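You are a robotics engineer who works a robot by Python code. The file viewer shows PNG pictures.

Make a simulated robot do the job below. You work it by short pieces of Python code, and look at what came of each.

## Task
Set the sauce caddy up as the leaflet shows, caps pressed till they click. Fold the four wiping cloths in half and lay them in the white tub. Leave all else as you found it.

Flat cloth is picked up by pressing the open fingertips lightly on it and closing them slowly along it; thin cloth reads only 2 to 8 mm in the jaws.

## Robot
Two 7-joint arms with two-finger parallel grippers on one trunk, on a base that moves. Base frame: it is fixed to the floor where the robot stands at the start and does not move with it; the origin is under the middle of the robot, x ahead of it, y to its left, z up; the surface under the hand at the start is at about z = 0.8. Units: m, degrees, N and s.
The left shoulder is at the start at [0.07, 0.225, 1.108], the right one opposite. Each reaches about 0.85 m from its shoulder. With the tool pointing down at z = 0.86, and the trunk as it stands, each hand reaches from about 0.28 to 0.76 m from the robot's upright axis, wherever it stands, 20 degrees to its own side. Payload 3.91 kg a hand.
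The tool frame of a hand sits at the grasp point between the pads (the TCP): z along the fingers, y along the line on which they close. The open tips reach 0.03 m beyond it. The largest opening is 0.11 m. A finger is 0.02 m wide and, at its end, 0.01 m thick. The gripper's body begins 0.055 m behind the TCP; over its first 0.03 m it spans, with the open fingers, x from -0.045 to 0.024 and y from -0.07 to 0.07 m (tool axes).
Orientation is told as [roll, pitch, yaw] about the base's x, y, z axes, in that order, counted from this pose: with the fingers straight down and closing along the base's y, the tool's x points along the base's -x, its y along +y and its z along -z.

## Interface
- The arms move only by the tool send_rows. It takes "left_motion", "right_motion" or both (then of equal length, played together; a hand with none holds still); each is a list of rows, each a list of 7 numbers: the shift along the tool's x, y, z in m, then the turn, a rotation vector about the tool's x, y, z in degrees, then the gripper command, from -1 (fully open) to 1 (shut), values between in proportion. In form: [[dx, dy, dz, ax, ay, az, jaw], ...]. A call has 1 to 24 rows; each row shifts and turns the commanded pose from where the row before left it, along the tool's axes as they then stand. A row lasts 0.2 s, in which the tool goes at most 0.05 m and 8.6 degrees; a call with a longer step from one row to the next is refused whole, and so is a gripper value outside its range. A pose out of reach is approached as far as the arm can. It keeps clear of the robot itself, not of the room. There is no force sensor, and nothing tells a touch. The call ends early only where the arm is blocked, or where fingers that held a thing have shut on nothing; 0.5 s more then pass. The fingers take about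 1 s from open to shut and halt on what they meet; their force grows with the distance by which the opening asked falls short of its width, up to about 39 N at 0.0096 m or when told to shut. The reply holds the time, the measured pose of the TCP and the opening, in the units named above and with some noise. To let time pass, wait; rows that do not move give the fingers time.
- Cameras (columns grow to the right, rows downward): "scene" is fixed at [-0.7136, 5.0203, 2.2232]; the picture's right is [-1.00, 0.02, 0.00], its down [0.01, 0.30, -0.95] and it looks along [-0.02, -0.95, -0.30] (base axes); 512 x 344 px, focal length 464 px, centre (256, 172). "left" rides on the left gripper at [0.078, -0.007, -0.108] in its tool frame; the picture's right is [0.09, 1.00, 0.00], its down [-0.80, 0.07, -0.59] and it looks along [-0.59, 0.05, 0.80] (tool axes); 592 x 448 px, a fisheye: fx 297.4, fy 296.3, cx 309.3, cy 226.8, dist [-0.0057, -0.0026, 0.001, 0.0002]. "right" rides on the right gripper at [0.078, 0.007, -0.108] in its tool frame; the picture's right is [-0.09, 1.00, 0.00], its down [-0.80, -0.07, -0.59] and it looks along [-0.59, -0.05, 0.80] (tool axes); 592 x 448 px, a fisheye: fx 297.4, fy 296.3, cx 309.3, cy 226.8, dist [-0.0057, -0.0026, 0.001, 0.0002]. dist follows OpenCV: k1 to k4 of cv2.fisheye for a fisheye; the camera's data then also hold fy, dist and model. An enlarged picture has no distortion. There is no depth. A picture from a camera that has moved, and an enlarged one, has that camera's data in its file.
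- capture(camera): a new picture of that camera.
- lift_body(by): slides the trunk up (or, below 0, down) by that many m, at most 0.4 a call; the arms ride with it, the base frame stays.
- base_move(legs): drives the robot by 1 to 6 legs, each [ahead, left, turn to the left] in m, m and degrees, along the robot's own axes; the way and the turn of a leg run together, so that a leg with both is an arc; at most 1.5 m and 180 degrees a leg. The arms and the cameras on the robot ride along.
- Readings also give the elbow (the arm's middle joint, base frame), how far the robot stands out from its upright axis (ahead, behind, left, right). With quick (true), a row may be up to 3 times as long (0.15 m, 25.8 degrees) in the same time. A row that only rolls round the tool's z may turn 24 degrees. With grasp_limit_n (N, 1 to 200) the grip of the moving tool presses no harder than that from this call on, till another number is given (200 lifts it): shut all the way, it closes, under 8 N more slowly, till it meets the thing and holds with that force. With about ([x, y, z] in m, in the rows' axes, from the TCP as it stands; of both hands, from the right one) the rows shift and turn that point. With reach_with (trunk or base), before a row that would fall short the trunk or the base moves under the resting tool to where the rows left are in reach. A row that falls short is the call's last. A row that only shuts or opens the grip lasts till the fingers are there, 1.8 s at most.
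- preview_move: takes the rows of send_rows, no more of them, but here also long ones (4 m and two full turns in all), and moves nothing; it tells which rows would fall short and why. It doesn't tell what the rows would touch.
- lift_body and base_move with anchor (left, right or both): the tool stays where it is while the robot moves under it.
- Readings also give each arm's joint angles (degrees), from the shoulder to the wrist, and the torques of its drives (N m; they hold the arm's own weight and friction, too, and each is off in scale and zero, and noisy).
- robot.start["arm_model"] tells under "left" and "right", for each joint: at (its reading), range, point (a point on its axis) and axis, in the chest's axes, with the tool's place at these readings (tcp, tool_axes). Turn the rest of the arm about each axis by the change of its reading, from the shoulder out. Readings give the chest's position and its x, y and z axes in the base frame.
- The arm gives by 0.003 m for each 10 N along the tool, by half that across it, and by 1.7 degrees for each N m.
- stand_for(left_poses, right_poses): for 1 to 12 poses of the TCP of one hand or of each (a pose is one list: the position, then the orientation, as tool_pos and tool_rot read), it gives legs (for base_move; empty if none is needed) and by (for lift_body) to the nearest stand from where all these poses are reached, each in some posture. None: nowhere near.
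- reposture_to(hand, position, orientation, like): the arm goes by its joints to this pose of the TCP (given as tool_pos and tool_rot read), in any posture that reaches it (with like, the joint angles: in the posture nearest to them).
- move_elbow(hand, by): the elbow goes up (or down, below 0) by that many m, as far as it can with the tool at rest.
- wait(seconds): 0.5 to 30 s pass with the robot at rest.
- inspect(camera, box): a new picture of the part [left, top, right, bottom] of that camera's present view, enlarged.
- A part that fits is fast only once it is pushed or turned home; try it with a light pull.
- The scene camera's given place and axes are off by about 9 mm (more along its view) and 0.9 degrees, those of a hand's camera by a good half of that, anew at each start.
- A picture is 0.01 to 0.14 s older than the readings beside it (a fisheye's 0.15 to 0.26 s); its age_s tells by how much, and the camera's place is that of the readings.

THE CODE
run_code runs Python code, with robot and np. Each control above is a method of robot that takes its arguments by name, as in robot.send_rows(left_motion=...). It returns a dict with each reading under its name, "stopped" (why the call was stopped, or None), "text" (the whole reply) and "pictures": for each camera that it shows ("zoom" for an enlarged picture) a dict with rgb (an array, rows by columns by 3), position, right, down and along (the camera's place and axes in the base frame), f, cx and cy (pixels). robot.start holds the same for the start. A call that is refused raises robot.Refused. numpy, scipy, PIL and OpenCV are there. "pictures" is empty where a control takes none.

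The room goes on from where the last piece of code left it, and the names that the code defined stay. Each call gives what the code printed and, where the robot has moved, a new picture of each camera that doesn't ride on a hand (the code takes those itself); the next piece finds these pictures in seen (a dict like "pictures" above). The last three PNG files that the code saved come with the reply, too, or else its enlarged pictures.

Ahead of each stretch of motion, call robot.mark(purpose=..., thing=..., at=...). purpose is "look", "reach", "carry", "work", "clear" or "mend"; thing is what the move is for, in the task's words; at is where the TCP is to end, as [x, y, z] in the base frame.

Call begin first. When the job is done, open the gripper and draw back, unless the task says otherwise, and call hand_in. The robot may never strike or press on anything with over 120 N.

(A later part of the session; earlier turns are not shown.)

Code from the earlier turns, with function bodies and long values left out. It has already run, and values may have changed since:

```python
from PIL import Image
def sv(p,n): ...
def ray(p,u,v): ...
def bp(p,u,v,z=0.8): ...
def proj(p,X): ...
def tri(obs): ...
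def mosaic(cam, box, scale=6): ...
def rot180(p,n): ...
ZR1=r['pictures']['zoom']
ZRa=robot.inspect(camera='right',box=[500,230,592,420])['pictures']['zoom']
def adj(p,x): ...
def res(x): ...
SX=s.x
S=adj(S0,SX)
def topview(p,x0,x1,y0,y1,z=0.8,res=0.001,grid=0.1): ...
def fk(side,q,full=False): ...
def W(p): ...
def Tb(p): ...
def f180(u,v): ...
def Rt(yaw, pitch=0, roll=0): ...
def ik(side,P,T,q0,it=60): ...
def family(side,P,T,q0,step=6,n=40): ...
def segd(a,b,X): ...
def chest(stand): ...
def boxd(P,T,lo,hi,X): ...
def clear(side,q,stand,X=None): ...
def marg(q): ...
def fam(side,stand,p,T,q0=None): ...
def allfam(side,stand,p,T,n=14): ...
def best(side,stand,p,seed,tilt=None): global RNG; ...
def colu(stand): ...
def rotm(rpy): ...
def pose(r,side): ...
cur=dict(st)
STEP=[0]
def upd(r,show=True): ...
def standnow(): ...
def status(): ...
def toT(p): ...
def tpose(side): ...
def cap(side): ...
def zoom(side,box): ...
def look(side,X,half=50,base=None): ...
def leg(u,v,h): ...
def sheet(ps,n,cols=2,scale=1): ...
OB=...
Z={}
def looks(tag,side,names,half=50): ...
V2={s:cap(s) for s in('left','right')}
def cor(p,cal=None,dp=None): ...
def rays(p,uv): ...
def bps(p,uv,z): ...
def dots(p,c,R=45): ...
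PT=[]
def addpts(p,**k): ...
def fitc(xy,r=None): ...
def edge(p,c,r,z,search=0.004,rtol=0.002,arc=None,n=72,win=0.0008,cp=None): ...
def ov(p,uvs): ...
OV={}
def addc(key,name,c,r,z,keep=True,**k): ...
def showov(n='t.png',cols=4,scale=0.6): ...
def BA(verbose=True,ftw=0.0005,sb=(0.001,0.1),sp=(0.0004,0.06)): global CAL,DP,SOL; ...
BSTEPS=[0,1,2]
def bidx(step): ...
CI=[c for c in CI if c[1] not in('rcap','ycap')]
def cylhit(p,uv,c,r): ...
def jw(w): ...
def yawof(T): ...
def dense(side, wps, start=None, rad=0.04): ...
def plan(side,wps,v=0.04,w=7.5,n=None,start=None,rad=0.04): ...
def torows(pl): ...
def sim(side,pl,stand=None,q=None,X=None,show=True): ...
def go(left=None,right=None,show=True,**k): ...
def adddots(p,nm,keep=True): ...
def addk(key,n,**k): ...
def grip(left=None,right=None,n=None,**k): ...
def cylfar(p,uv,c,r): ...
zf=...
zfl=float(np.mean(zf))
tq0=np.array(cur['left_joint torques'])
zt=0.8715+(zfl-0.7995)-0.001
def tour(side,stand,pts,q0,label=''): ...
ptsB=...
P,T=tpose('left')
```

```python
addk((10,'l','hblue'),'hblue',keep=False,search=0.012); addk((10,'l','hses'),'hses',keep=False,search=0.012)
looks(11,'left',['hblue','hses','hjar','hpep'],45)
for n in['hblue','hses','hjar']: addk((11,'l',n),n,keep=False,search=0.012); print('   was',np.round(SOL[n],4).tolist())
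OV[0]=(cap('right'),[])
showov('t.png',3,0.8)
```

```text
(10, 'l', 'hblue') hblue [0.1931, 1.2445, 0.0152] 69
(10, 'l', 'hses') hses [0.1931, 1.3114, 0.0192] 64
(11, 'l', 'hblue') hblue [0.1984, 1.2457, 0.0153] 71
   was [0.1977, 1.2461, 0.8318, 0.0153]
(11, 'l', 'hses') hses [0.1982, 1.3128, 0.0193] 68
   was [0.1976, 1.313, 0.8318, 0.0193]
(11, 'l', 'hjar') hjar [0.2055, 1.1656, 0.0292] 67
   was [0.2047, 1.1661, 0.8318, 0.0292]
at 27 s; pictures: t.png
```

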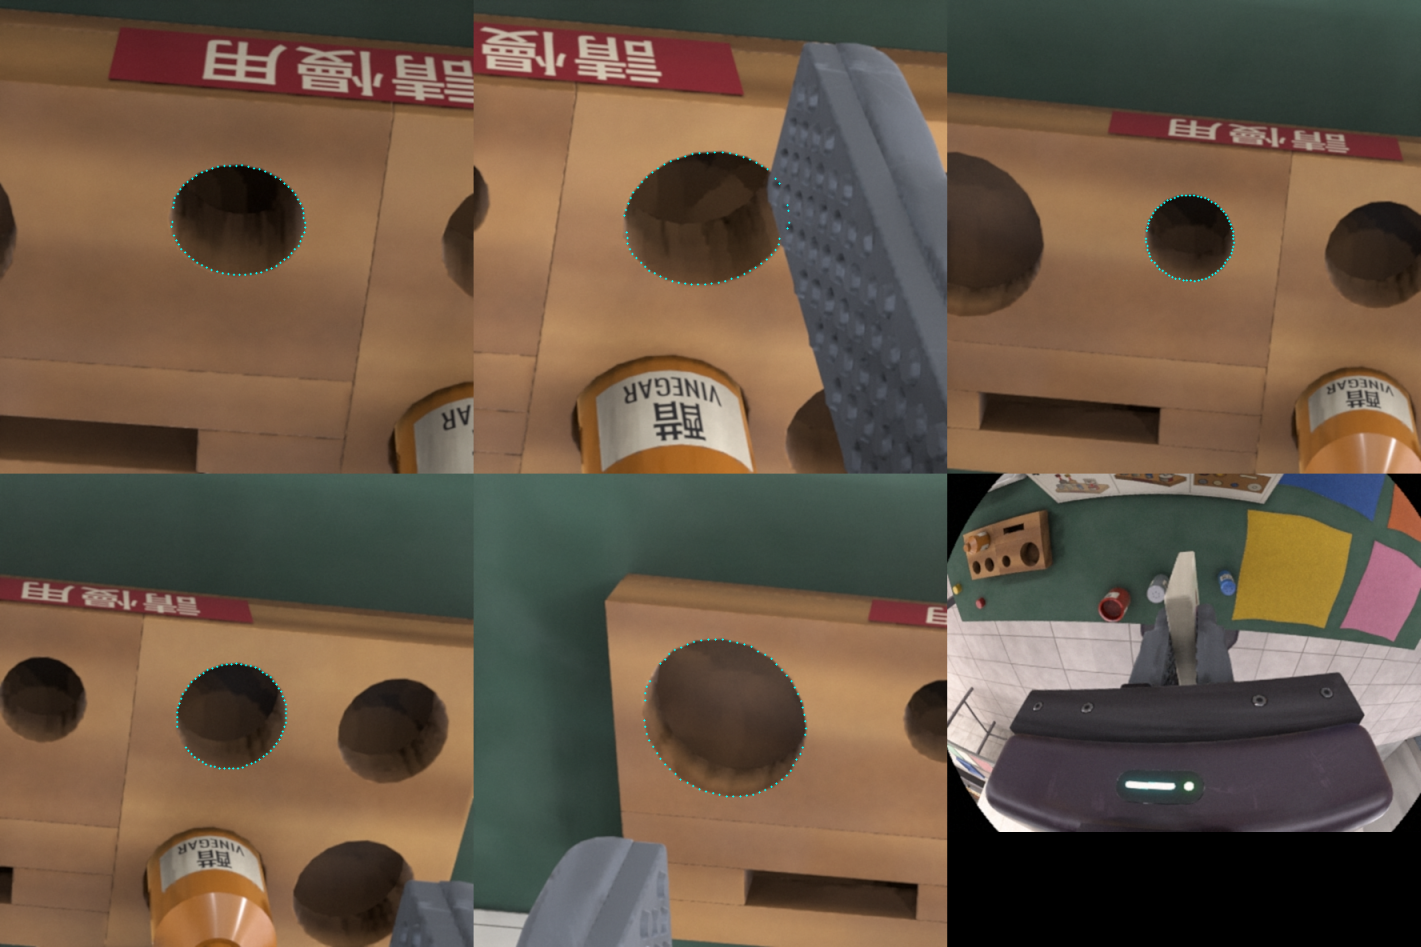

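```python
PT=[a for a in PT if a[0]['step']!=3]; CI=[a for a in CI if a[0]['step']!=3]
for n in['hblue','hses','hjar']: addk((11,'l',n),n)
looks(11,'right',['hblue','hses','hjar','hpep','hsoy','jar','blue','pep'],35)
for n in['hblue','hses','hjar','hpep','jar']: addk((11,'r',n),n,search=0.006)
adddots(Z[11,'r','blue'],'blue')
showov('t.png',4,0.5)
BA()
A=(-0.085,0.95,55,1.327)
l=leg(*A[:3]); print(l)
# column's nearest approach to the table edge along the arc
s0=standnow()
for f in np.linspace(0,1,6):
    a=np.radians(l[2]*f); M=np.array([[np.sin(a),np.cos(a)-1],[1-np.cos(a),np.sin(a)]])/np.radians(l[2]); d=M@np.array(l[:2])
    s=(s0[0]+d[0],s0[1]+d[1],s0[2]+l[2]*f,1.327); print(np.round(s,3),round(colu(s),3),round(clear('right',cur['right_joint angles'],s),3))
```

```text
(11, 'l', 'hblue') hblue [0.1984, 1.2457, 0.0153] 71
(11, 'l', 'hses') hses [0.1982, 1.3128, 0.0193] 68
(11, 'l', 'hjar') hjar [0.2055, 1.1656, 0.0292] 67
(11, 'r', 'hblue') hblue [0.1996, 1.2468, 0.0153] 70
(11, 'r', 'hses') hses [0.1995, 1.3138, 0.0193] 71
(11, 'r', 'hjar') hjar [0.2066, 1.1666, 0.0293] 68
(11, 'r', 'hpep') hpep [0.1997, 1.3722, 0.0188] 55
(11, 'r', 'jar') jar [0.0772, 0.9644, 0.028] 64
blue 6 [0.0012, 0.0002, 0.0] [0.006, 0.006, 0.006, 0.006, 0.006, 0.0061]
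cost 41.827951445985306 921
left [-0.44 -0.14 -0.11] [ 0.  -2.4  9. ] +- [0.08 0.07 0.08] [0.3 0.4 0.6]
right [-0.16 -0.37 -0.1 ] [5.1 2.4 5.7] +- [0.11 0.08 0.08] [0.4 0.5 0.6]
blue [0.1404, 0.7325, 0.873]; c1 [0.1662, 1.1262, 0.8319]; c2 [0.2972, 1.1267, 0.832]; c3 [0.2964, 1.4071, 0.8319]; kb1 [0.1855, 0.8036, 0.7993]; kb2 [0.2486, 0.814, 0.7992]; kt0 [0.188, 0.7914, 0.8975]; kt1 [0.1863, 0.8039, 0.8976]; pep [0.1186, 0.8659, 0.8731]; s00 [0.2642, 1.1721, 0.8319]; s01 [0.2639, 1.2401, 0.8319]; s10 [0.2796, 1.1721, 0.832]; s11 [0.2793, 1.2404, 0.832]; hblue [0.1977, 1.246, 0.832, 0.0153]; hjar [0.2048, 1.1661, 0.8319, 0.0292]; horg [0.2635, 1.3132, 0.832, 0.0232]; hpep [0.1974, 1.371, 0.832, 0.0193]; hses [0.1977, 1.3131, 0.8319, 0.0192]; hsoy [0.2633, 1.371, 0.832, 0.0232]; jar [0.0755, 0.9641, 0.858, 0.0281]; orgtop [0.1076, 1.3088, 0.893, 0.008]; 
base 0 [-0.23  0.1   0.02] base 1 [ 0.11 -0.13 -0.01] base 2 [ 0.12  0.04 -0.03] 
worst [(1, 'l', 's00', np.float64(2.9)), (0, 'r', 'tip', np.float64(2.2)), (0, 'r', 'tip', np.float64(1.7)), (0, 'l', 'tip', np.float64(1.3)), (0, 'l', 'tip', np.float64(1.2)), (1, 'l', 'kt0', np.float64(1.2)), (2, 'r', 'c1', np.float64(1.1)), (0, 'r', 'tip', np.float64(1.0)), (0, 'l', 'tip', np.float64(0.9)), (1, 'l', 'c1', np.float64(0.8))]
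[0.28069357605624495, 0.039120101944876993, 54.9]
[-0.307  0.792  0.1    1.327] -0.362 0.241
[-0.252  0.805 11.08   1.327] -0.292 0.192
[-0.2    0.828 22.06   1.327] -0.223 0.164
[-0.154  0.861 33.04   1.327] -0.16 0.163
[-0.115  0.902 44.02   1.327] -0.103 0.239
[-0.085  0.95  55.     1.327] -0.055 0.349
at 27 s; pictures: t.png
```

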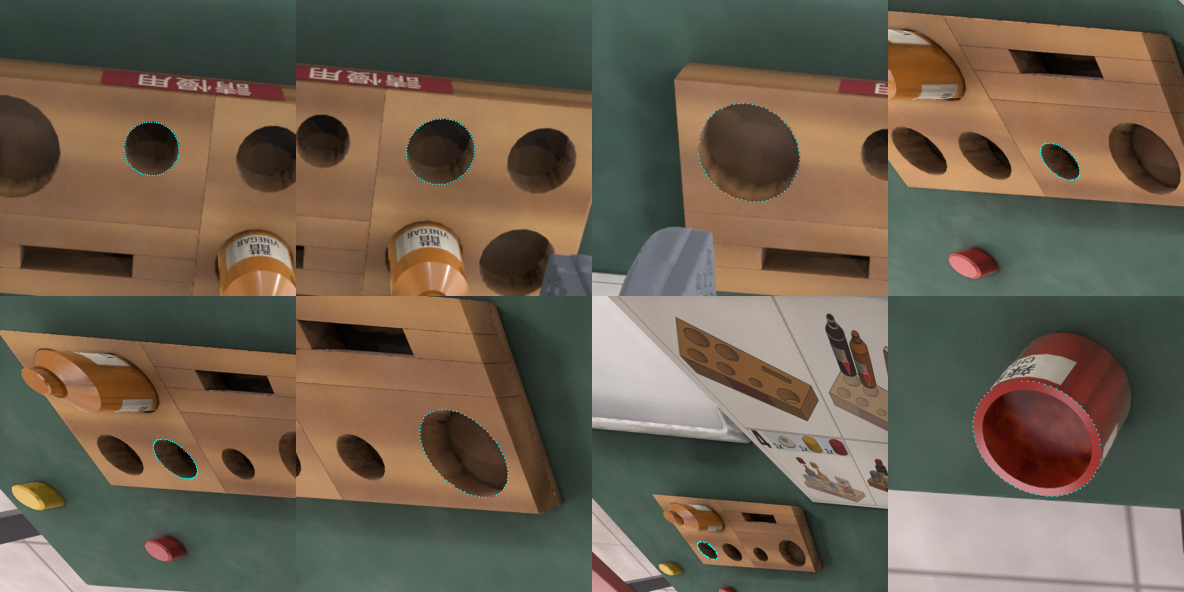

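```python
b=cap('right'); z=zoom('right',[230,150,380,260]); 
im=topview(cor(V2['left']),-0.6,0.0,0.5,1.1,z=0.295,res=0.001,grid=0.05)
zs=robot.inspect(camera='scene',box=[130,190,215,265])['pictures']['zoom']
sheet([z,im,zs],'t.png',2)
```

```text
at 27 s; pictures: t.png
```

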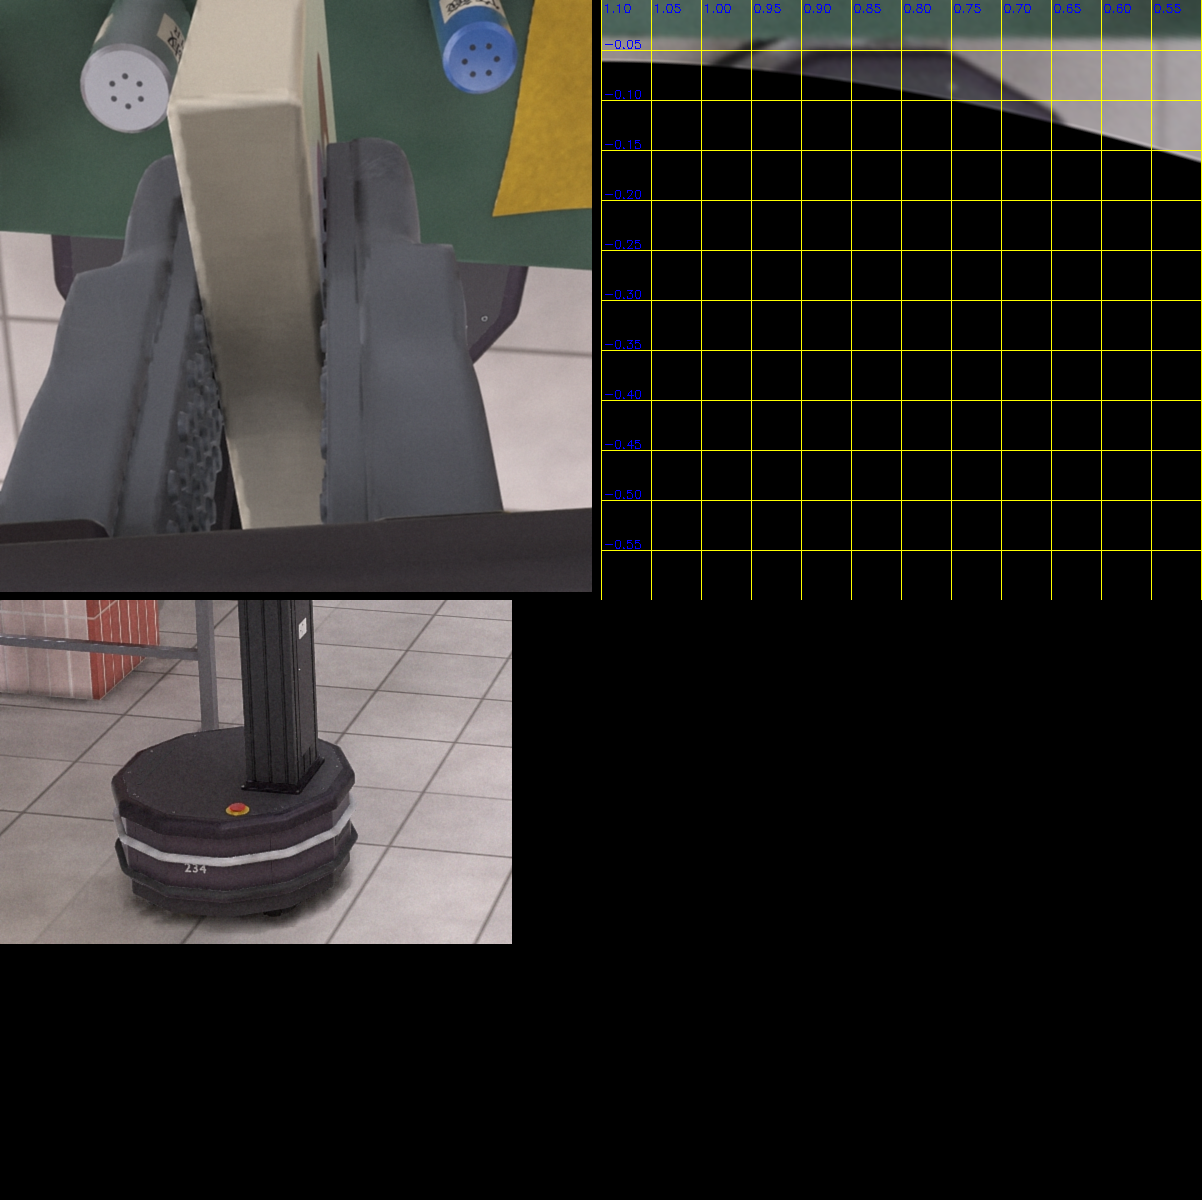

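```python
zsT=toT(adj(zs,SX))
for uv in[(241,788),(301,793),(324,762)]: print(bp(zsT,uv[0],uv[1]-600,z=0.30)-np.array([-0.307,0.792,0]))
q=cor(Z[2,'l','pep'])
for uv in[(268,8),(405,35)]: print(bp(q,*uv,z=0.30)-np.array([-0.307,0.792,0]))
Image.fromarray(topview(q,-0.6,0.0,0.5,1.1,z=0.30,res=0.001,grid=0.05)).save('t.png')
print('edge',bp(cor(cap('left')),300,72),cur['stands out'])
```

```text
[-0.076  0.163  0.3  ]
[-0.208  0.164  0.3  ]
[-0.208  0.005  0.3  ]
[-0.035 -0.067  0.3  ]
[-0.031  0.104  0.3  ]
edge [0.08  1.232 0.8  ] [0.63, 0.26, 0.53, 0.29]
at 27 s; pictures: t.png
```

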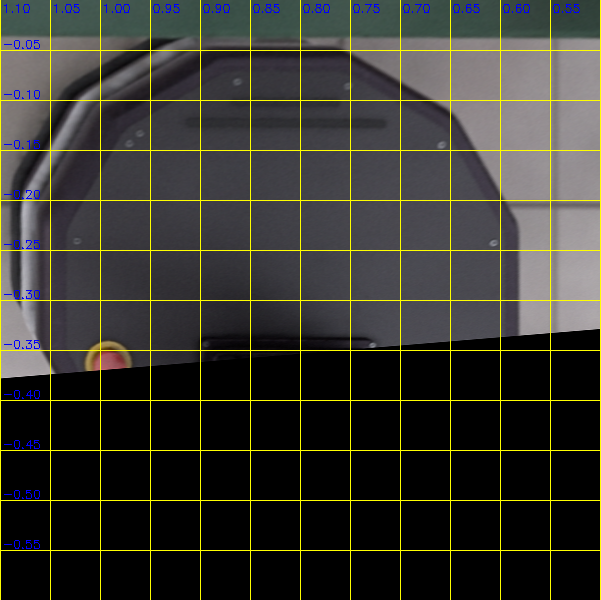

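```python
robot.mark(purpose='carry',thing='table number card to the slot of the caddy',at=W([0.272,1.206,0.9]).tolist())
upd(robot.base_move(legs=[leg(*A[:3])])); BSTEPS.append(STEP[0]); print(STEP)
b=cap('right'); sheet([cap('left'),b],'t.png')
sc=np.mean([SOL[n] for n in('s00','s01','s10','s11')],0); d=(SOL['s01']+SOL['s11']-SOL['s00']-SOL['s10']); sa=np.degrees(np.arctan2(d[1],d[0])); print(sc,sa)
plR=plan('right',[((sc[0],sc[1],1.0),Rt(sa-180),None),((sc[0],sc[1],0.932),None,None)])
sim('right',plR); print(robot.preview_move(right_motion=torows(plR))['text'])
```

```text
t=30.4 stand [-0.083  0.948 54.3    1.327]
  left [-0.2267, 1.5382, 1.2093] [-0.2, -0.2, 54.8] w 0.0664 q [-2, 130, -3, 107, -71, 37, 113]
  right [0.2123, 1.3815, 1.1794] [-0.1, 0.1, -116.3] w 0.0125 q [124, 1, -119, 77, -71, 39, -26]
[12]
[0.272 1.206 0.832] 90.24900588891327
right rows 10 err 0.0000 clear 0.113@10 margins [ 47.  22.  10.  32.  13.  74. 124.] end [ 106.   24. -137.  107.  -47.    3.  -48.]
every row is in reach
at 30 s; pictures: scene, t.png
```

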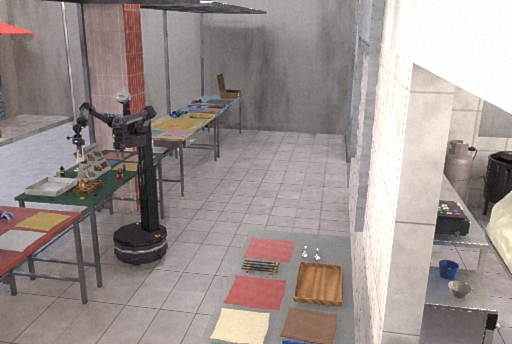

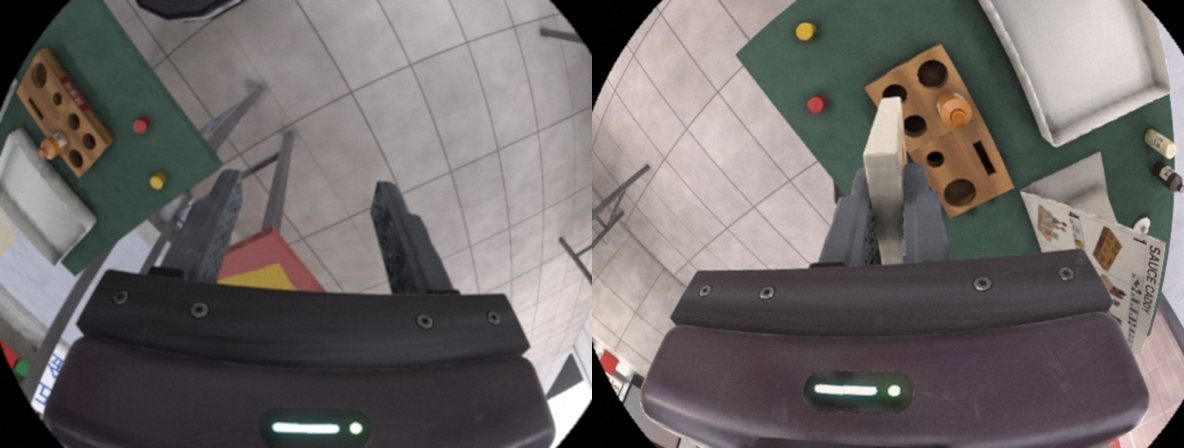

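```python
OB.update(soy=(0.66,0.97,0.86),ses=(0.648,1.055,0.84),lid=(0.589,0.822,0.82))
a=looks(12,'right',['soy','ses','lid','hjar','hpep','hblue','rcap','ycap'],30)
Z[12,'r','tub']=zoom('right',[370,0,592,170]); V12={'right':cap('right'),'left':cap('left')}
for n in['hjar','hblue']: addk((12,'r',n),n,keep=False,search=0.006); print('   was',np.round(SOL[n],4).tolist())
OV.clear()
sheet(a+[Z[12,'r','tub']],'t.png',3,0.75)
def settle(pl,n=2): return pl+[pl[-1]]*n
go(right=settle(plR))
P,T=tpose('right')
Z[13,'r','card']=zoom('right',[235,55,365,185]); looks(13,'right',['hblue','hses','hjar'],55)
sheet([cap('right'),Z[13,'r','card']],'t2.png')
```

```text
(12, 'r', 'hjar') hjar [0.2041, 1.1653, 0.0292] 69
   was [0.2048, 1.1661, 0.8319, 0.0292]
(12, 'r', 'hblue') hblue [0.1968, 1.2453, 0.0153] 69
   was [0.1977, 1.246, 0.832, 0.0153]
t=33.1 stand [-0.083  0.948 54.3    1.325]
  left [-0.2267, 1.538, 1.2092] [-0.2, -0.2, 54.8] w 0.0664 q [-2, 131, -3, 106, -72, 37, 113]
  right [0.2716, 1.2056, 0.932] [0.0, -0.2, -89.7] w 0.0125 q [97, 32, -125, 107, -59, -3, -53]
at 33 s; pictures: scene, t.png, t2.png
```

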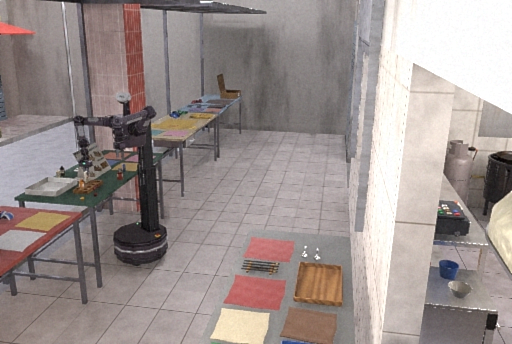

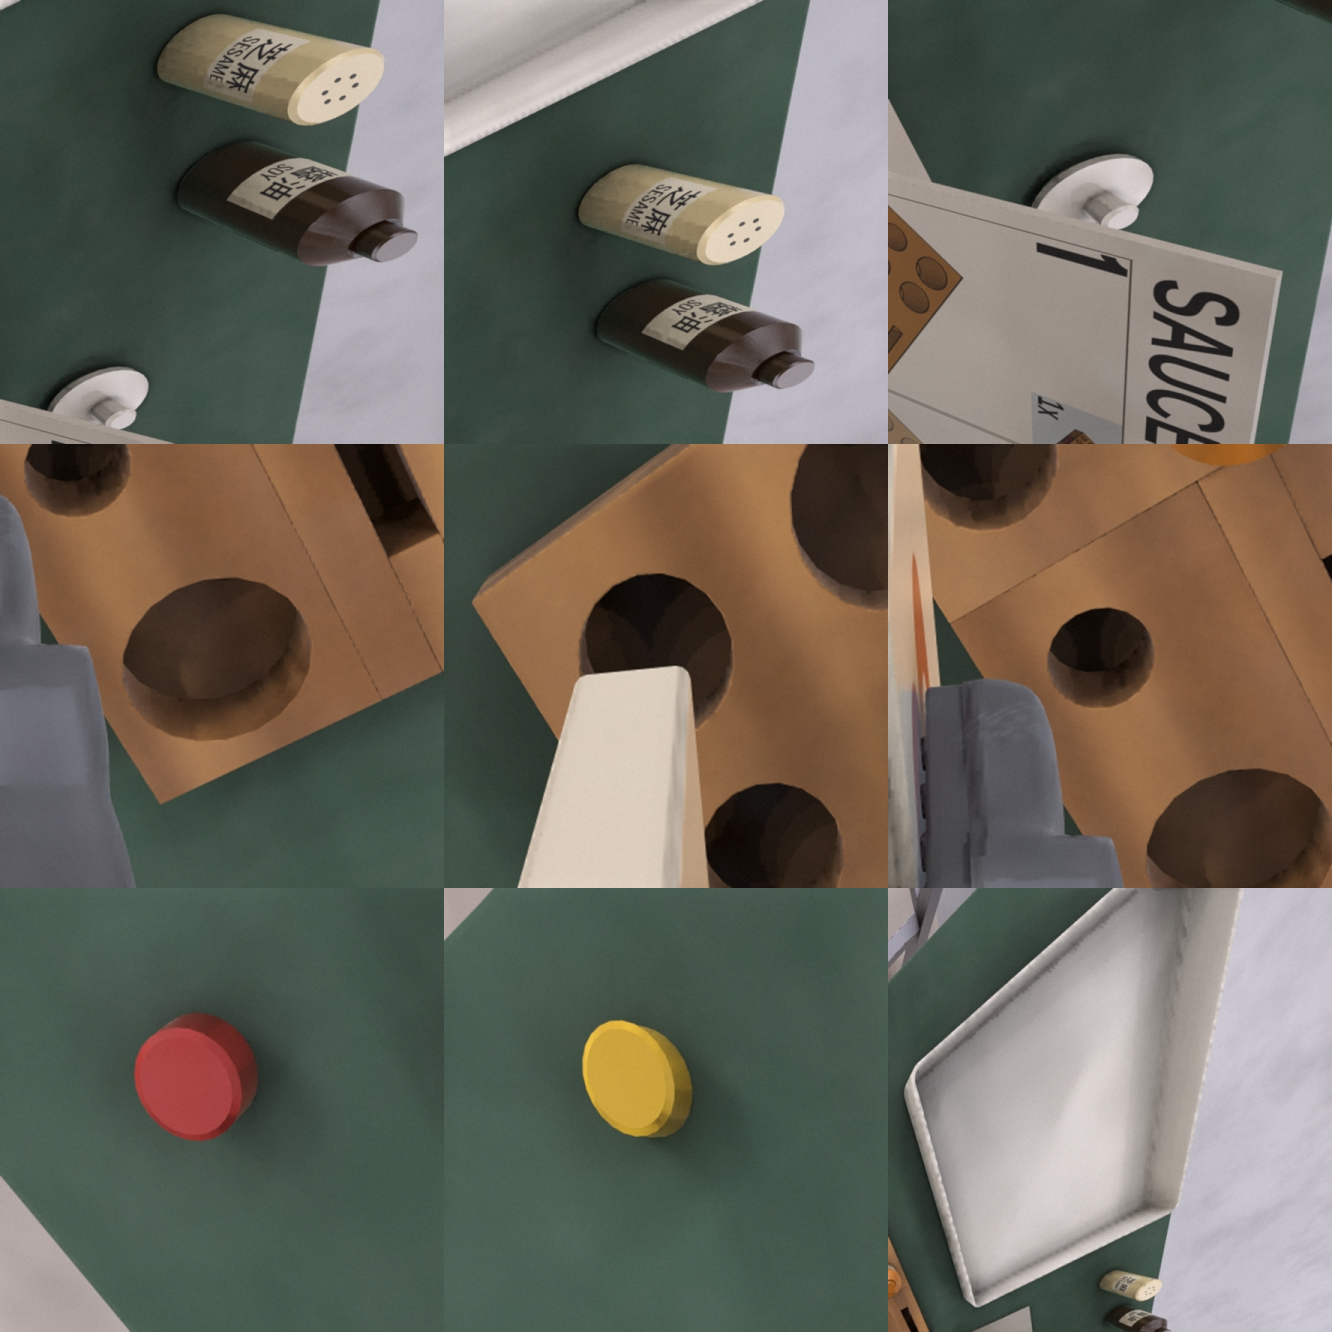

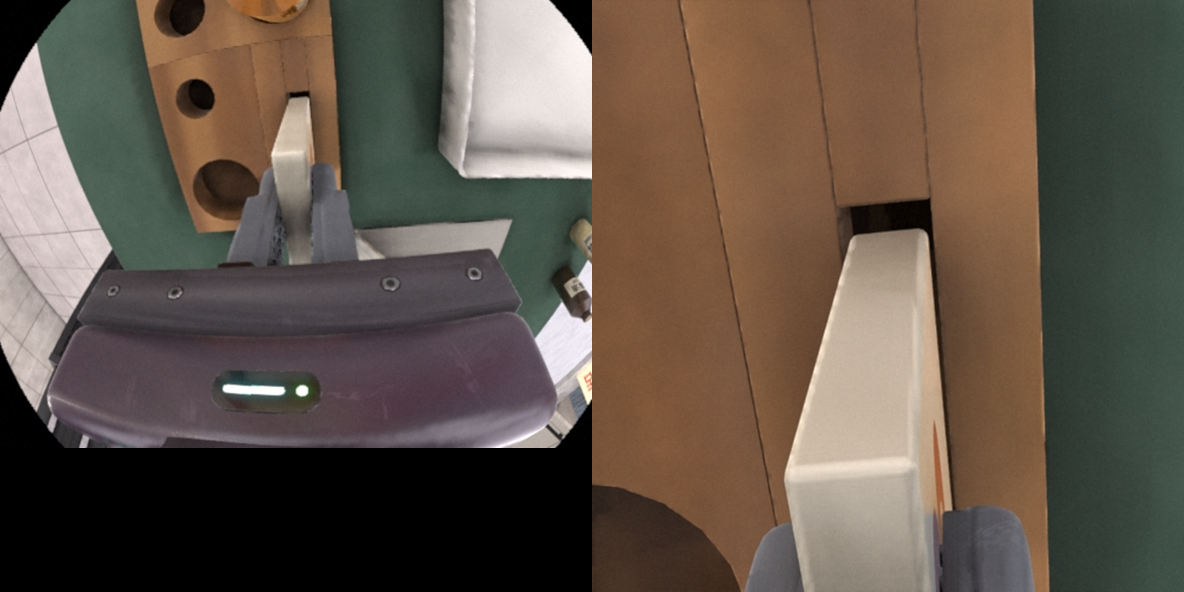

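```python
q=cor(Z[13,'r','card']); zb=P[2]-0.093
sl=bps(q,[(836-592,206),(931-592,199)],0.832); kb=bps(q,[(850-592,236),(928-592,228)],zb+0.001); kt=bps(q,[(785-592,470),(917-592,462)],zb+0.0975)
np.set_printoptions(precision=4)
print(sl,SOL['s01'],SOL['s11']);print(kb);print(kt)
for n in['hblue','hjar']: addk((13,'r',n),n,keep=False,search=0.004); print('   was',np.round(SOL[n],4).tolist())
OV.clear()
print('du',sl[:,0].mean()-kb[:,0].mean(),'end gap',sl[:,1].mean()-kb[:,1].mean())
```

```text
[[0.2629 1.2404 0.832 ]
 [0.279  1.2401 0.832 ]] [0.2639 1.2401 0.8319] [0.2793 1.2404 0.832 ]
[[0.2654 1.2372 0.84  ]
 [0.2783 1.2373 0.84  ]]
[[0.2653 1.2371 0.9365]
 [0.2779 1.2368 0.9365]]
(13, 'r', 'hblue') hblue [0.197, 1.2462, 0.0153] 71
   was [0.1977, 1.246, 0.832, 0.0153]
(13, 'r', 'hjar') hjar [0.2041, 1.1663, 0.0291] 59
   was [0.2048, 1.1661, 0.8319, 0.0292]
du -0.0008848607665119523 end gap 0.003005886411933556
at 33 s; pictures: none, as the robot has not moved
```

```python
tq0=np.array(cur['right_joint torques'])
go(right=plan('right',[((P[0]-0.0007,P[1]+0.0007,P[2]-0.004),None,None),((P[0]-0.0007,P[1]+0.0007,0.9),None,None)],v=0.009,rad=0.002))
print(np.array(cur['right_joint torques'])-tq0)
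sheet([cap('right'),zoom('right',[235,55,365,185])],'t2.png')
q=cor(Z[12,'r','soy'])
soyt=bp(q,398/.75,247/.75,z=0.893); sest=bp(q,341/.75,87/.75,z=0.873); print(soyt,sest,bp(cor(Z[12,'r','lid']),(1125-888)/.75,217/.75,z=0.828))
print('soy label',[cylhit(Z[12,'r','soy'],(a/.75,b/.75),soyt,0.022) for a,b in[(227,196),(269,219)]],'ses',[cylhit(Z[12,'r','soy'],(a/.75,b/.75),sest,0.018) for a,b in[(204,83),(251,99),(262,27)]])
q=cor(V12['right']); print('leaflet top L',tri([(q,1166-592,242),(toT(S),437,376)]))
print('tub',[bp(q,a-592,b,z=0.85) for a,b in[(1055,147),(1170,96)]])
```

```text
t=34.7 stand [-0.083  0.948 54.3    1.325]
  left [-0.2267, 1.5378, 1.2094] [-0.2, -0.2, 54.8] w 0.0664 q [-2, 131, -3, 106, -72, 37, 113]
  right [0.2709, 1.2063, 0.901] [0.0, 0.0, -89.7] w 0.0125 q [93, 30, -126, 104, -56, -5, -55]
[-1.59  0.13 -0.27  0.18  0.08 -0.09  0.06]
[0.6636 0.9689 0.893 ] [0.6458 1.0658 0.873 ] [0.5973 0.8206 0.828 ]
soy label [(150, np.float64(0.826)), (157, np.float64(0.8518))] ses [(186, np.float64(0.8271)), (189, np.float64(0.8522)), (78, np.float64(0.8285))]
leaflet top L (array([0.4336, 1.1274, 1.0873]), [0.0065990454566118035, 0.006599045456611237])
tub [array([0.3908, 1.1767, 0.85  ]), array([0.6783, 1.1682, 0.85  ])]
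at 35 s; pictures: scene, t2.png
```

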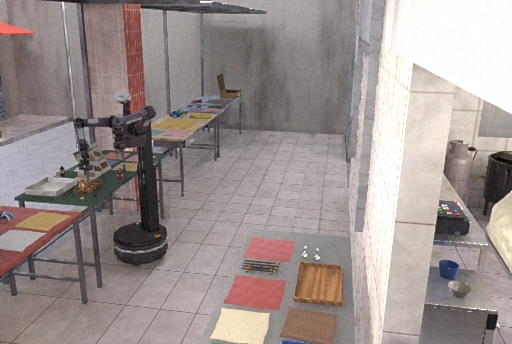

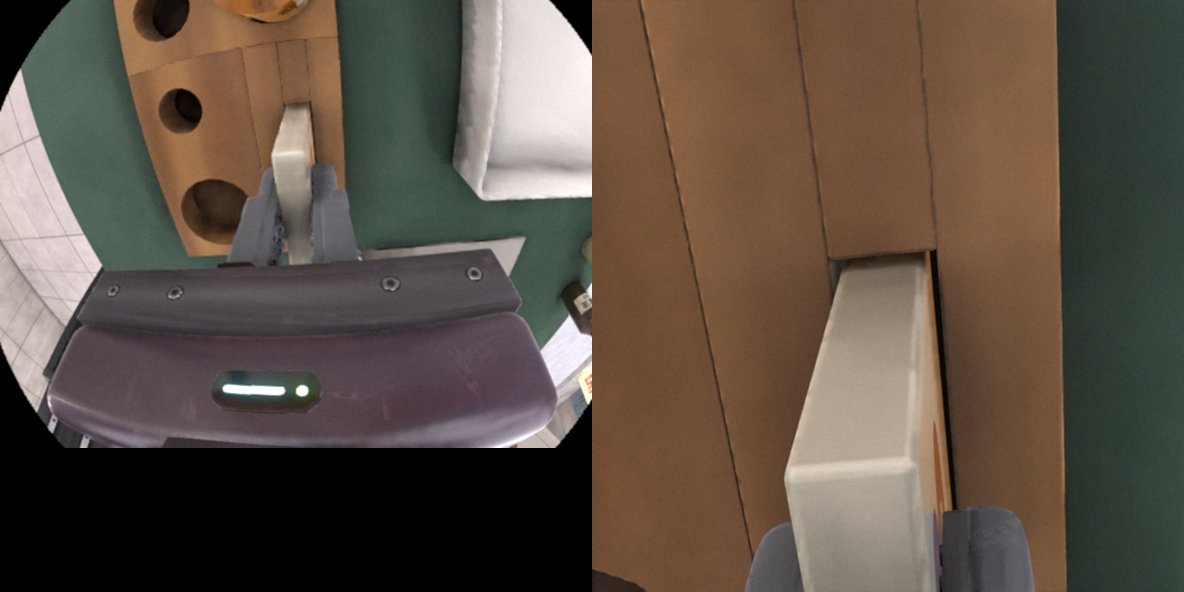

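```python
X,e=tri([(cor(Z[12,'r','lid']),525,361),(cor(Z[1,'r','leaf']),433,300)]); print('TL',X,e)
X2,e=tri([(cor(dict(toT(ZRa),side='right')),424,311),(toT(S),571,315)]); print('TR',X2,e)
q=cor(V12['right']); print('BL',bp(q,1021-592,191),'base back L',bp(q,1101-592,153),'prism back L',bp(q,1105-592,181,z=0.806))
print('BR',bp(cor(dict(toT(ZR1),side='right')),*f180(466,548)))
LP=[]
for s_ in np.linspace(0,1,16):
    for v in np.linspace(0.675,1.075,21): LP.append([0.308+0.153*s_,v,0.8+0.272*s_])
for s_ in np.linspace(0,1,10):
    for v in np.linspace(0.75,1.0,12): LP.append([0.495-0.065*s_,v,0.8+0.19*s_])
LP=np.array(LP)
P,T=tpose('right')
plR=plan('right',[((P[0],P[1],1.03),None,jw(0.04)),((0.48,1.24,1.05),Rt(-125),jw(0.06)),((0.65,1.13,1.02),Rt(-155),jw(0.075)),((0.6636,0.969,0.96),Rt(-172),None)],rad=0.08)
qs=sim('right',plR); print(qs[::3].round(0)); print(robot.preview_move(right_motion=torows(plR))['text'])
```

```text
TL [0.4603 1.0926 1.0622] [0.00039647868042311875, 0.00039647868042325655]
TR [0.4543 0.6631 1.0655] [0.001382027926022485, 0.00138202792602255]
BL [0.3106 1.0894 0.8   ] base back L [0.5034 1.0866 0.8   ] prism back L [0.4976 1.0203 0.806 ]
BR [0.3115 0.677  0.8   ]
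right rows 19 err 0.0000 clear 0.087@7 margins [ 61.  52.  18.  33.  13.  91. 117.] end [  99.   66. -129.   59.  -64.   18.  -47.]
[[  93.   29. -126.  102.  -56.   -4.  -55.]
 [ 105.   34. -120.  111.  -65.    4.  -51.]
 [ 109.   40. -121.   99.  -70.   12.  -51.]
 [ 108.   40. -124.   78.  -71.   18.  -52.]
 [ 104.   43. -127.   62.  -71.   22.  -53.]
 [ 100.   51. -129.   53.  -68.   23.  -51.]
 [  99.   64. -129.   59.  -65.   19.  -48.]]
every row is in reach
at 35 s; pictures: scene
```

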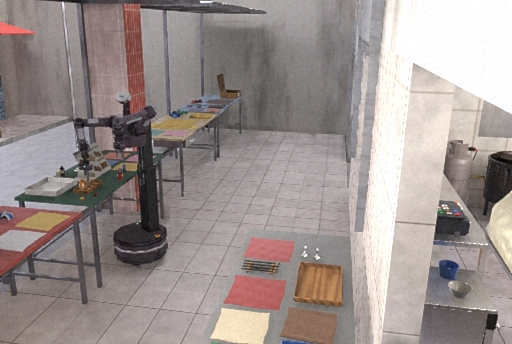

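```python
LP=[]
for s_ in np.linspace(0,1,16):
    for v in np.linspace(0.663,1.095,23): LP.append([0.31+0.15*s_,v,0.8+0.268*s_])
for s_ in np.linspace(0,1,10):
    for v in np.linspace(0.75,1.02,12): LP.append([0.5-0.07*s_,v,0.8+0.19*s_])
LP=np.array(LP)
robot.mark(purpose='clear',thing='table number card',at=W([P[0],P[1],1.0]).tolist())
grip(right=jw(0.036))
P,T=tpose('right')
plR=plan('right',[((P[0],P[1],1.03),None,jw(0.04)),((0.48,1.245,1.05),Rt(-125),jw(0.06)),((0.65,1.14,1.02),Rt(-155),jw(0.075)),((0.6636,0.969,0.955),Rt(-172),None)],rad=0.06)
sim('right',plR)
robot.mark(purpose='reach',thing='soy bottle',at=W([0.6636,0.969,0.872]).tolist())
go(right=settle(plR))
print(clear('right',cur['right_joint angles'],standnow()))
s=STEP[0]; OB.update(soy=(0.6636,0.969,0.87),ses=(0.646,1.066,0.85),lid=(0.597,0.82,0.815))
a=looks(s,'right',['soy','ses','lid'],55); sheet([cap('right')]+a,'t.png'); print(s)
```

```text
t=35.6 stand [-0.083  0.948 54.3    1.325]
  left [-0.2265, 1.5378, 1.2094] [-0.2, -0.2, 54.8] w 0.0664 q [-2, 131, -3, 106, -72, 37, 113]
  right [0.271, 1.2061, 0.8997] [0.0, -0.1, -89.7] w 0.0357 q [93, 30, -126, 104, -56, -5, -55]
right rows 19 err 0.0000 clear 0.073@7 margins [ 61.  52.  18.  33.  13.  89. 117.] end [  97.   66. -129.   59.  -64.   18.  -47.]
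t=40.6 stand [-0.083  0.948 54.3    1.328]
  left [-0.2249, 1.5368, 1.2101] [-0.1, -0.2, 54.8] w 0.0664 q [-2, 130, -3, 106, -71, 37, 113]
  right [0.6631, 0.9688, 0.9533] [-0.2, -0.1, 187.9] w 0.076 q [95, 68, -124, 60, -64, 16, -49]
0.14656437967968475
16
at 41 s; pictures: scene, t.png
```

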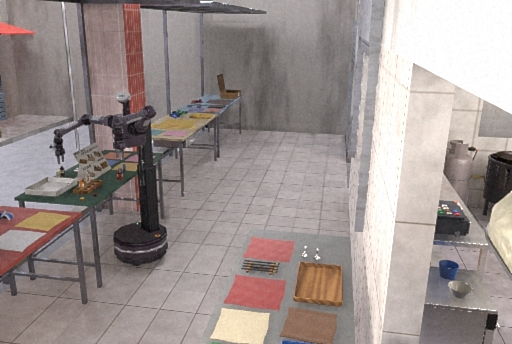

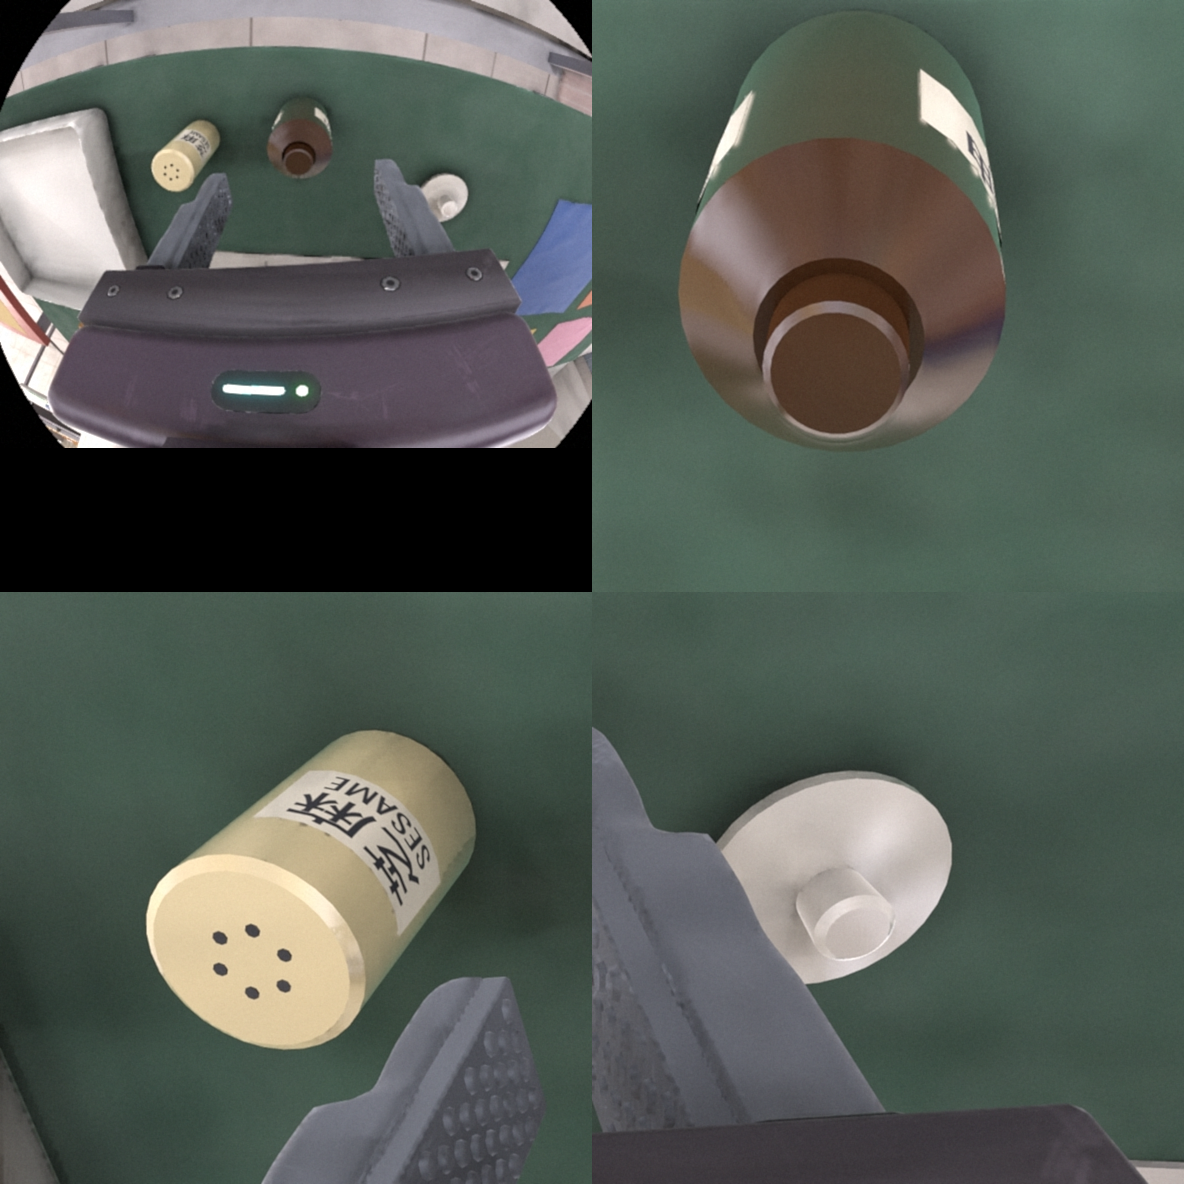

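```python
x1=addc((16,'r','soy'),'t',(0.6636,0.969),0.008,0.893,keep=False,search=0.006,rtol=0.0003,win=0.0004)
x2=addc((16,'r','soy'),'sh',x1[:2],0.022,0.871,keep=False,search=0.004,rtol=0.0005,win=0.0004)
x3=addc((16,'r','ses'),'sestop',(0.646,1.066),0.018,0.871,keep=False,search=0.007,rtol=0.0005,win=0.0004)
SOL['ses']=np.array([x3[0],x3[1],0.873]); adddots(Z[16,'r','ses'],'ses',False)
print('label',[cylhit(Z[16,'r','soy'],uv,x1,0.022) for uv in[(920-592,70),(920-592,117),(752-592,92)]],[cylhit(Z[16,'r','ses'],uv,x3,0.018) for uv in[(303,770-592),(440,875-592)]])
print('knob',tri([(cor(Z[16,'r','lid']),858-592,933-592),(cor(Z[12,'r','lid']),(1125-888)/.75,217/.75)]))
OV.clear()
soy=(x1[:2]+x2[:2])/2
plR=plan('right',[((*soy,0.93),None,None),((*soy,0.872),None,None)],v=0.025,rad=0.01); sim('right',plR)
go(right=settle(plR,1))
s=STEP[0]; Z[s,'r','soy']=zoom('right',[225,105,370,285])
addc((s,'r','soy'),'sh',soy,0.022,0.871,keep=False,search=0.004,rtol=0.0005,win=0.0004)
addc((s,'r','soy'),'bot',soy,0.022,0.80,keep=False,search=0.003,rtol=0.0003,win=0.0005,arc=(-52,68))
OV[0]=(cap('right'),[]); showov('t.png',2,1)
```

```text
(16, 'r', 'soy') t [0.6607, 0.9717, 0.008] 72
(16, 'r', 'soy') sh [0.6608, 0.9716, 0.022] 70
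(16, 'r', 'ses') sestop [0.6435, 1.0673, 0.018] 71
ses 6 [-0.0, 0.0, 0.0] [0.006, 0.006, 0.006, 0.006, 0.006, 0.006]
label [(334, np.float64(0.8263)), (334, np.float64(0.852)), (45, np.float64(0.8269))] [(19, np.float64(0.8246)), (263, np.float64(0.8265))]
knob (array([0.5951, 0.8241, 0.8311]), [0.00047393452382028914, 0.00047393452382046353])
right rows 5 err 0.0000 clear 0.115@5 margins [ 76.  81.  22.  47.  20.  93. 123.] end [  80.   59. -124.   49.  -52.   22.  -44.]
t=42.3 stand [-0.083  0.948 54.3    1.328]
  left [-0.2252, 1.5366, 1.2101] [-0.1, -0.2, 54.8] w 0.0664 q [-2, 130, -3, 106, -71, 37, 113]
  right [0.6606, 0.9718, 0.8725] [-0.2, -0.1, 187.9] w 0.076 q [80, 61, -123, 51, -52, 21, -45]
(17, 'r', 'soy') sh [0.6626, 0.9712, 0.022] 59
(17, 'r', 'soy') bot [0.6628, 0.9712, 0.022] 59
at 42 s; pictures: scene, t.png
```

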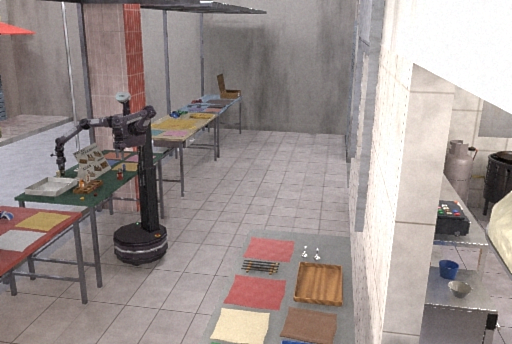

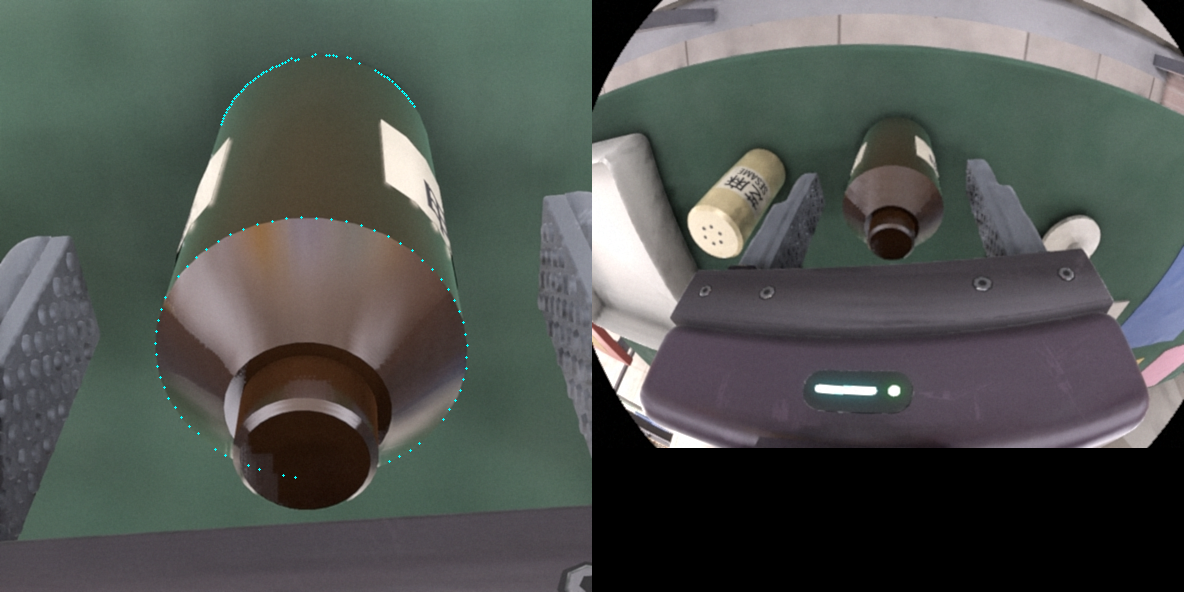

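```python
grip(right=1,n=22)
s=STEP[0]; Z[s,'r','soy']=zoom('right',[225,105,370,285]); P,T=tpose('right')
xs=addc((s,'r','soy'),'sh',soy,0.022,0.871,keep=False,search=0.004,rtol=0.0003,win=0.0004)
xb=addc((s,'r','soy'),'bot',soy,0.022,0.80,keep=False,search=0.004,rtol=0.0002,win=0.0005,arc=(-52,68))
OV.clear()
off=T.T@(np.array([xb[0],xb[1],0.80])-P); print('in hand',off)
h=SOL['hsoy']; Tt=Rt(-90); tp=np.array([h[0],h[1],0.838])-Tt@off; print(tp)
plR=plan('right',[((P[0],P[1],1.0),None,None),((0.63,1.2,1.02),Rt(-145),None),((tp[0]+0.05,tp[1],1.02),Rt(-95),None),((tp[0],tp[1],0.99),Tt,None),(tp,None,None)],rad=0.05)
qs=sim('right',plR); print(robot.preview_move(right_motion=torows(plR))['text'])
for p in plR: print(p[0],round(yawof(p[1])),end=';')
```

```text
t=44.3 stand [-0.083  0.948 54.3    1.328]
  left [-0.225, 1.5368, 1.2101] [-0.1, -0.2, 54.8] w 0.0664 q [-2, 130, -3, 106, -71, 37, 113]
  right [0.661, 0.9714, 0.872] [0.0, -0.2, 187.8] w 0.0435 q [80, 61, -123, 50, -52, 21, -45]
(18, 'r', 'soy') sh [0.6619, 0.972, 0.0219] 58
(18, 'r', 'soy') bot [0.6621, 0.9715, 0.022] 49
in hand [0.0014 0.0001 0.072 ]
[0.2632 1.3697 0.91  ]
right rows 23 err 0.0000 clear 0.114@0 margins [ 70.  25.  21.  36.  12.  87. 107.] end [  87.    2. -121.   59.  -61.   13.  -65.]
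every row is in reach
[0.661  0.9714 0.872 ] -172;[0.661  0.9714 0.8932] -172;[0.661  0.9714 0.9313] -172;[0.6607 0.9734 0.9693] -172;[0.6577 0.9956 0.9984] -170;[0.6527 1.0325 1.0053] -165;[0.6476 1.0702 1.0086] -160;[0.6425 1.1078 1.0119] -156;[0.6374 1.1454 1.0152] -151;[0.6281 1.1821 1.0182] -147;[0.6045 1.2116 1.0198] -141;[0.5719 1.2311 1.02  ] -136;[0.5383 1.2491 1.02  ] -131;[0.5047 1.2671 1.02  ] -125;[0.4711 1.2851 1.02  ] -120;[0.4375 1.3031 1.02  ] -115;[0.4038 1.3211 1.02  ] -109;[0.3702 1.3391 1.02  ] -104;[0.3366 1.3571 1.02  ] -99;[0.3018 1.369  1.0124] -94;[0.2711 1.3697 0.9905] -90;[0.2632 1.3697 0.954 ] -90;[0.2632 1.3697 0.9247] -90;[0.2632 1.3697 0.91  ] -90;
at 44 s; pictures: scene, 241_zoom.png
```

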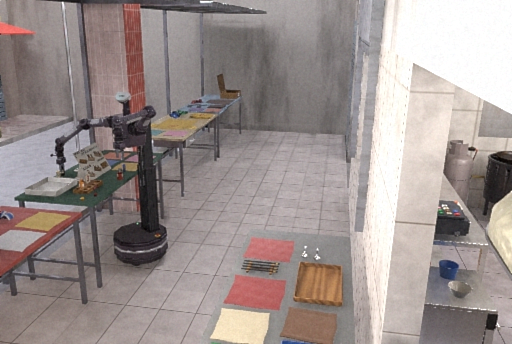

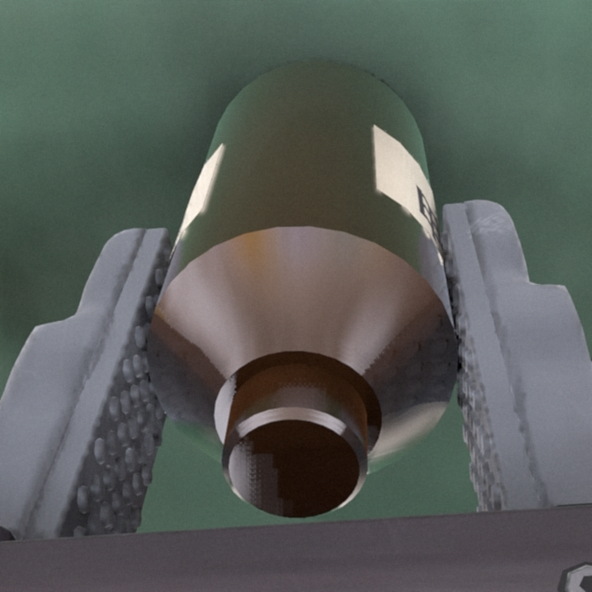

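```python
robot.mark(purpose='carry',thing='soy bottle to its hole in the caddy',at=W([tp[0],tp[1],0.88]).tolist())
go(right=plR,show=False)
def rest(t=0.5): upd(robot.wait(seconds=t))
rest()
s=STEP[0]; P,T=tpose('right'); foot=P+T@off
Z[s,'r','soy']=zoom('right',[225,80,370,230]); looks(s,'right',['hpep','hses'],60)
xb=addc((s,'r','soy'),'bot',foot[:2],0.022,foot[2],keep=False,search=0.0015,rtol=0.0001,win=0.0005,arc=(30,150)); print(foot)
xh=addk((s,'r','soy'),'hsoy',keep=False,search=0.002,rtol=0.0001,arc=(20,160),win=0.0005); print('   was',SOL['hsoy'])
xp=addk((s,'r','hpep'),'hpep',keep=False); print('   was',SOL['hpep'])
OV[0]=(cap('right'),[]); showov('t.png',2,1)
```

```text
t=50.4 stand [-0.083  0.948 54.3    1.327]
  left [-0.2264, 1.538, 1.2094] [-0.2, -0.2, 54.8] w 0.0664 q [-2, 130, -3, 106, -71, 37, 113]
  right [0.2619, 1.3693, 0.911] [-0.1, 0.1, -90.2] w 0.0435 q [87, 5, -119, 63, -62, 10, -64]
(20, 'r', 'soy') bot [0.2622, 1.3702, 0.0221] 72
[0.2619 1.3708 0.839 ]
(20, 'r', 'soy') hsoy [0.2627, 1.371, 0.0234] 57
   was [0.2633 1.371  0.832  0.0232]
(20, 'r', 'hpep') hpep [0.1971, 1.371, 0.0192] 69
   was [0.1974 1.371  0.832  0.0193]
at 50 s; pictures: scene, t.png
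```

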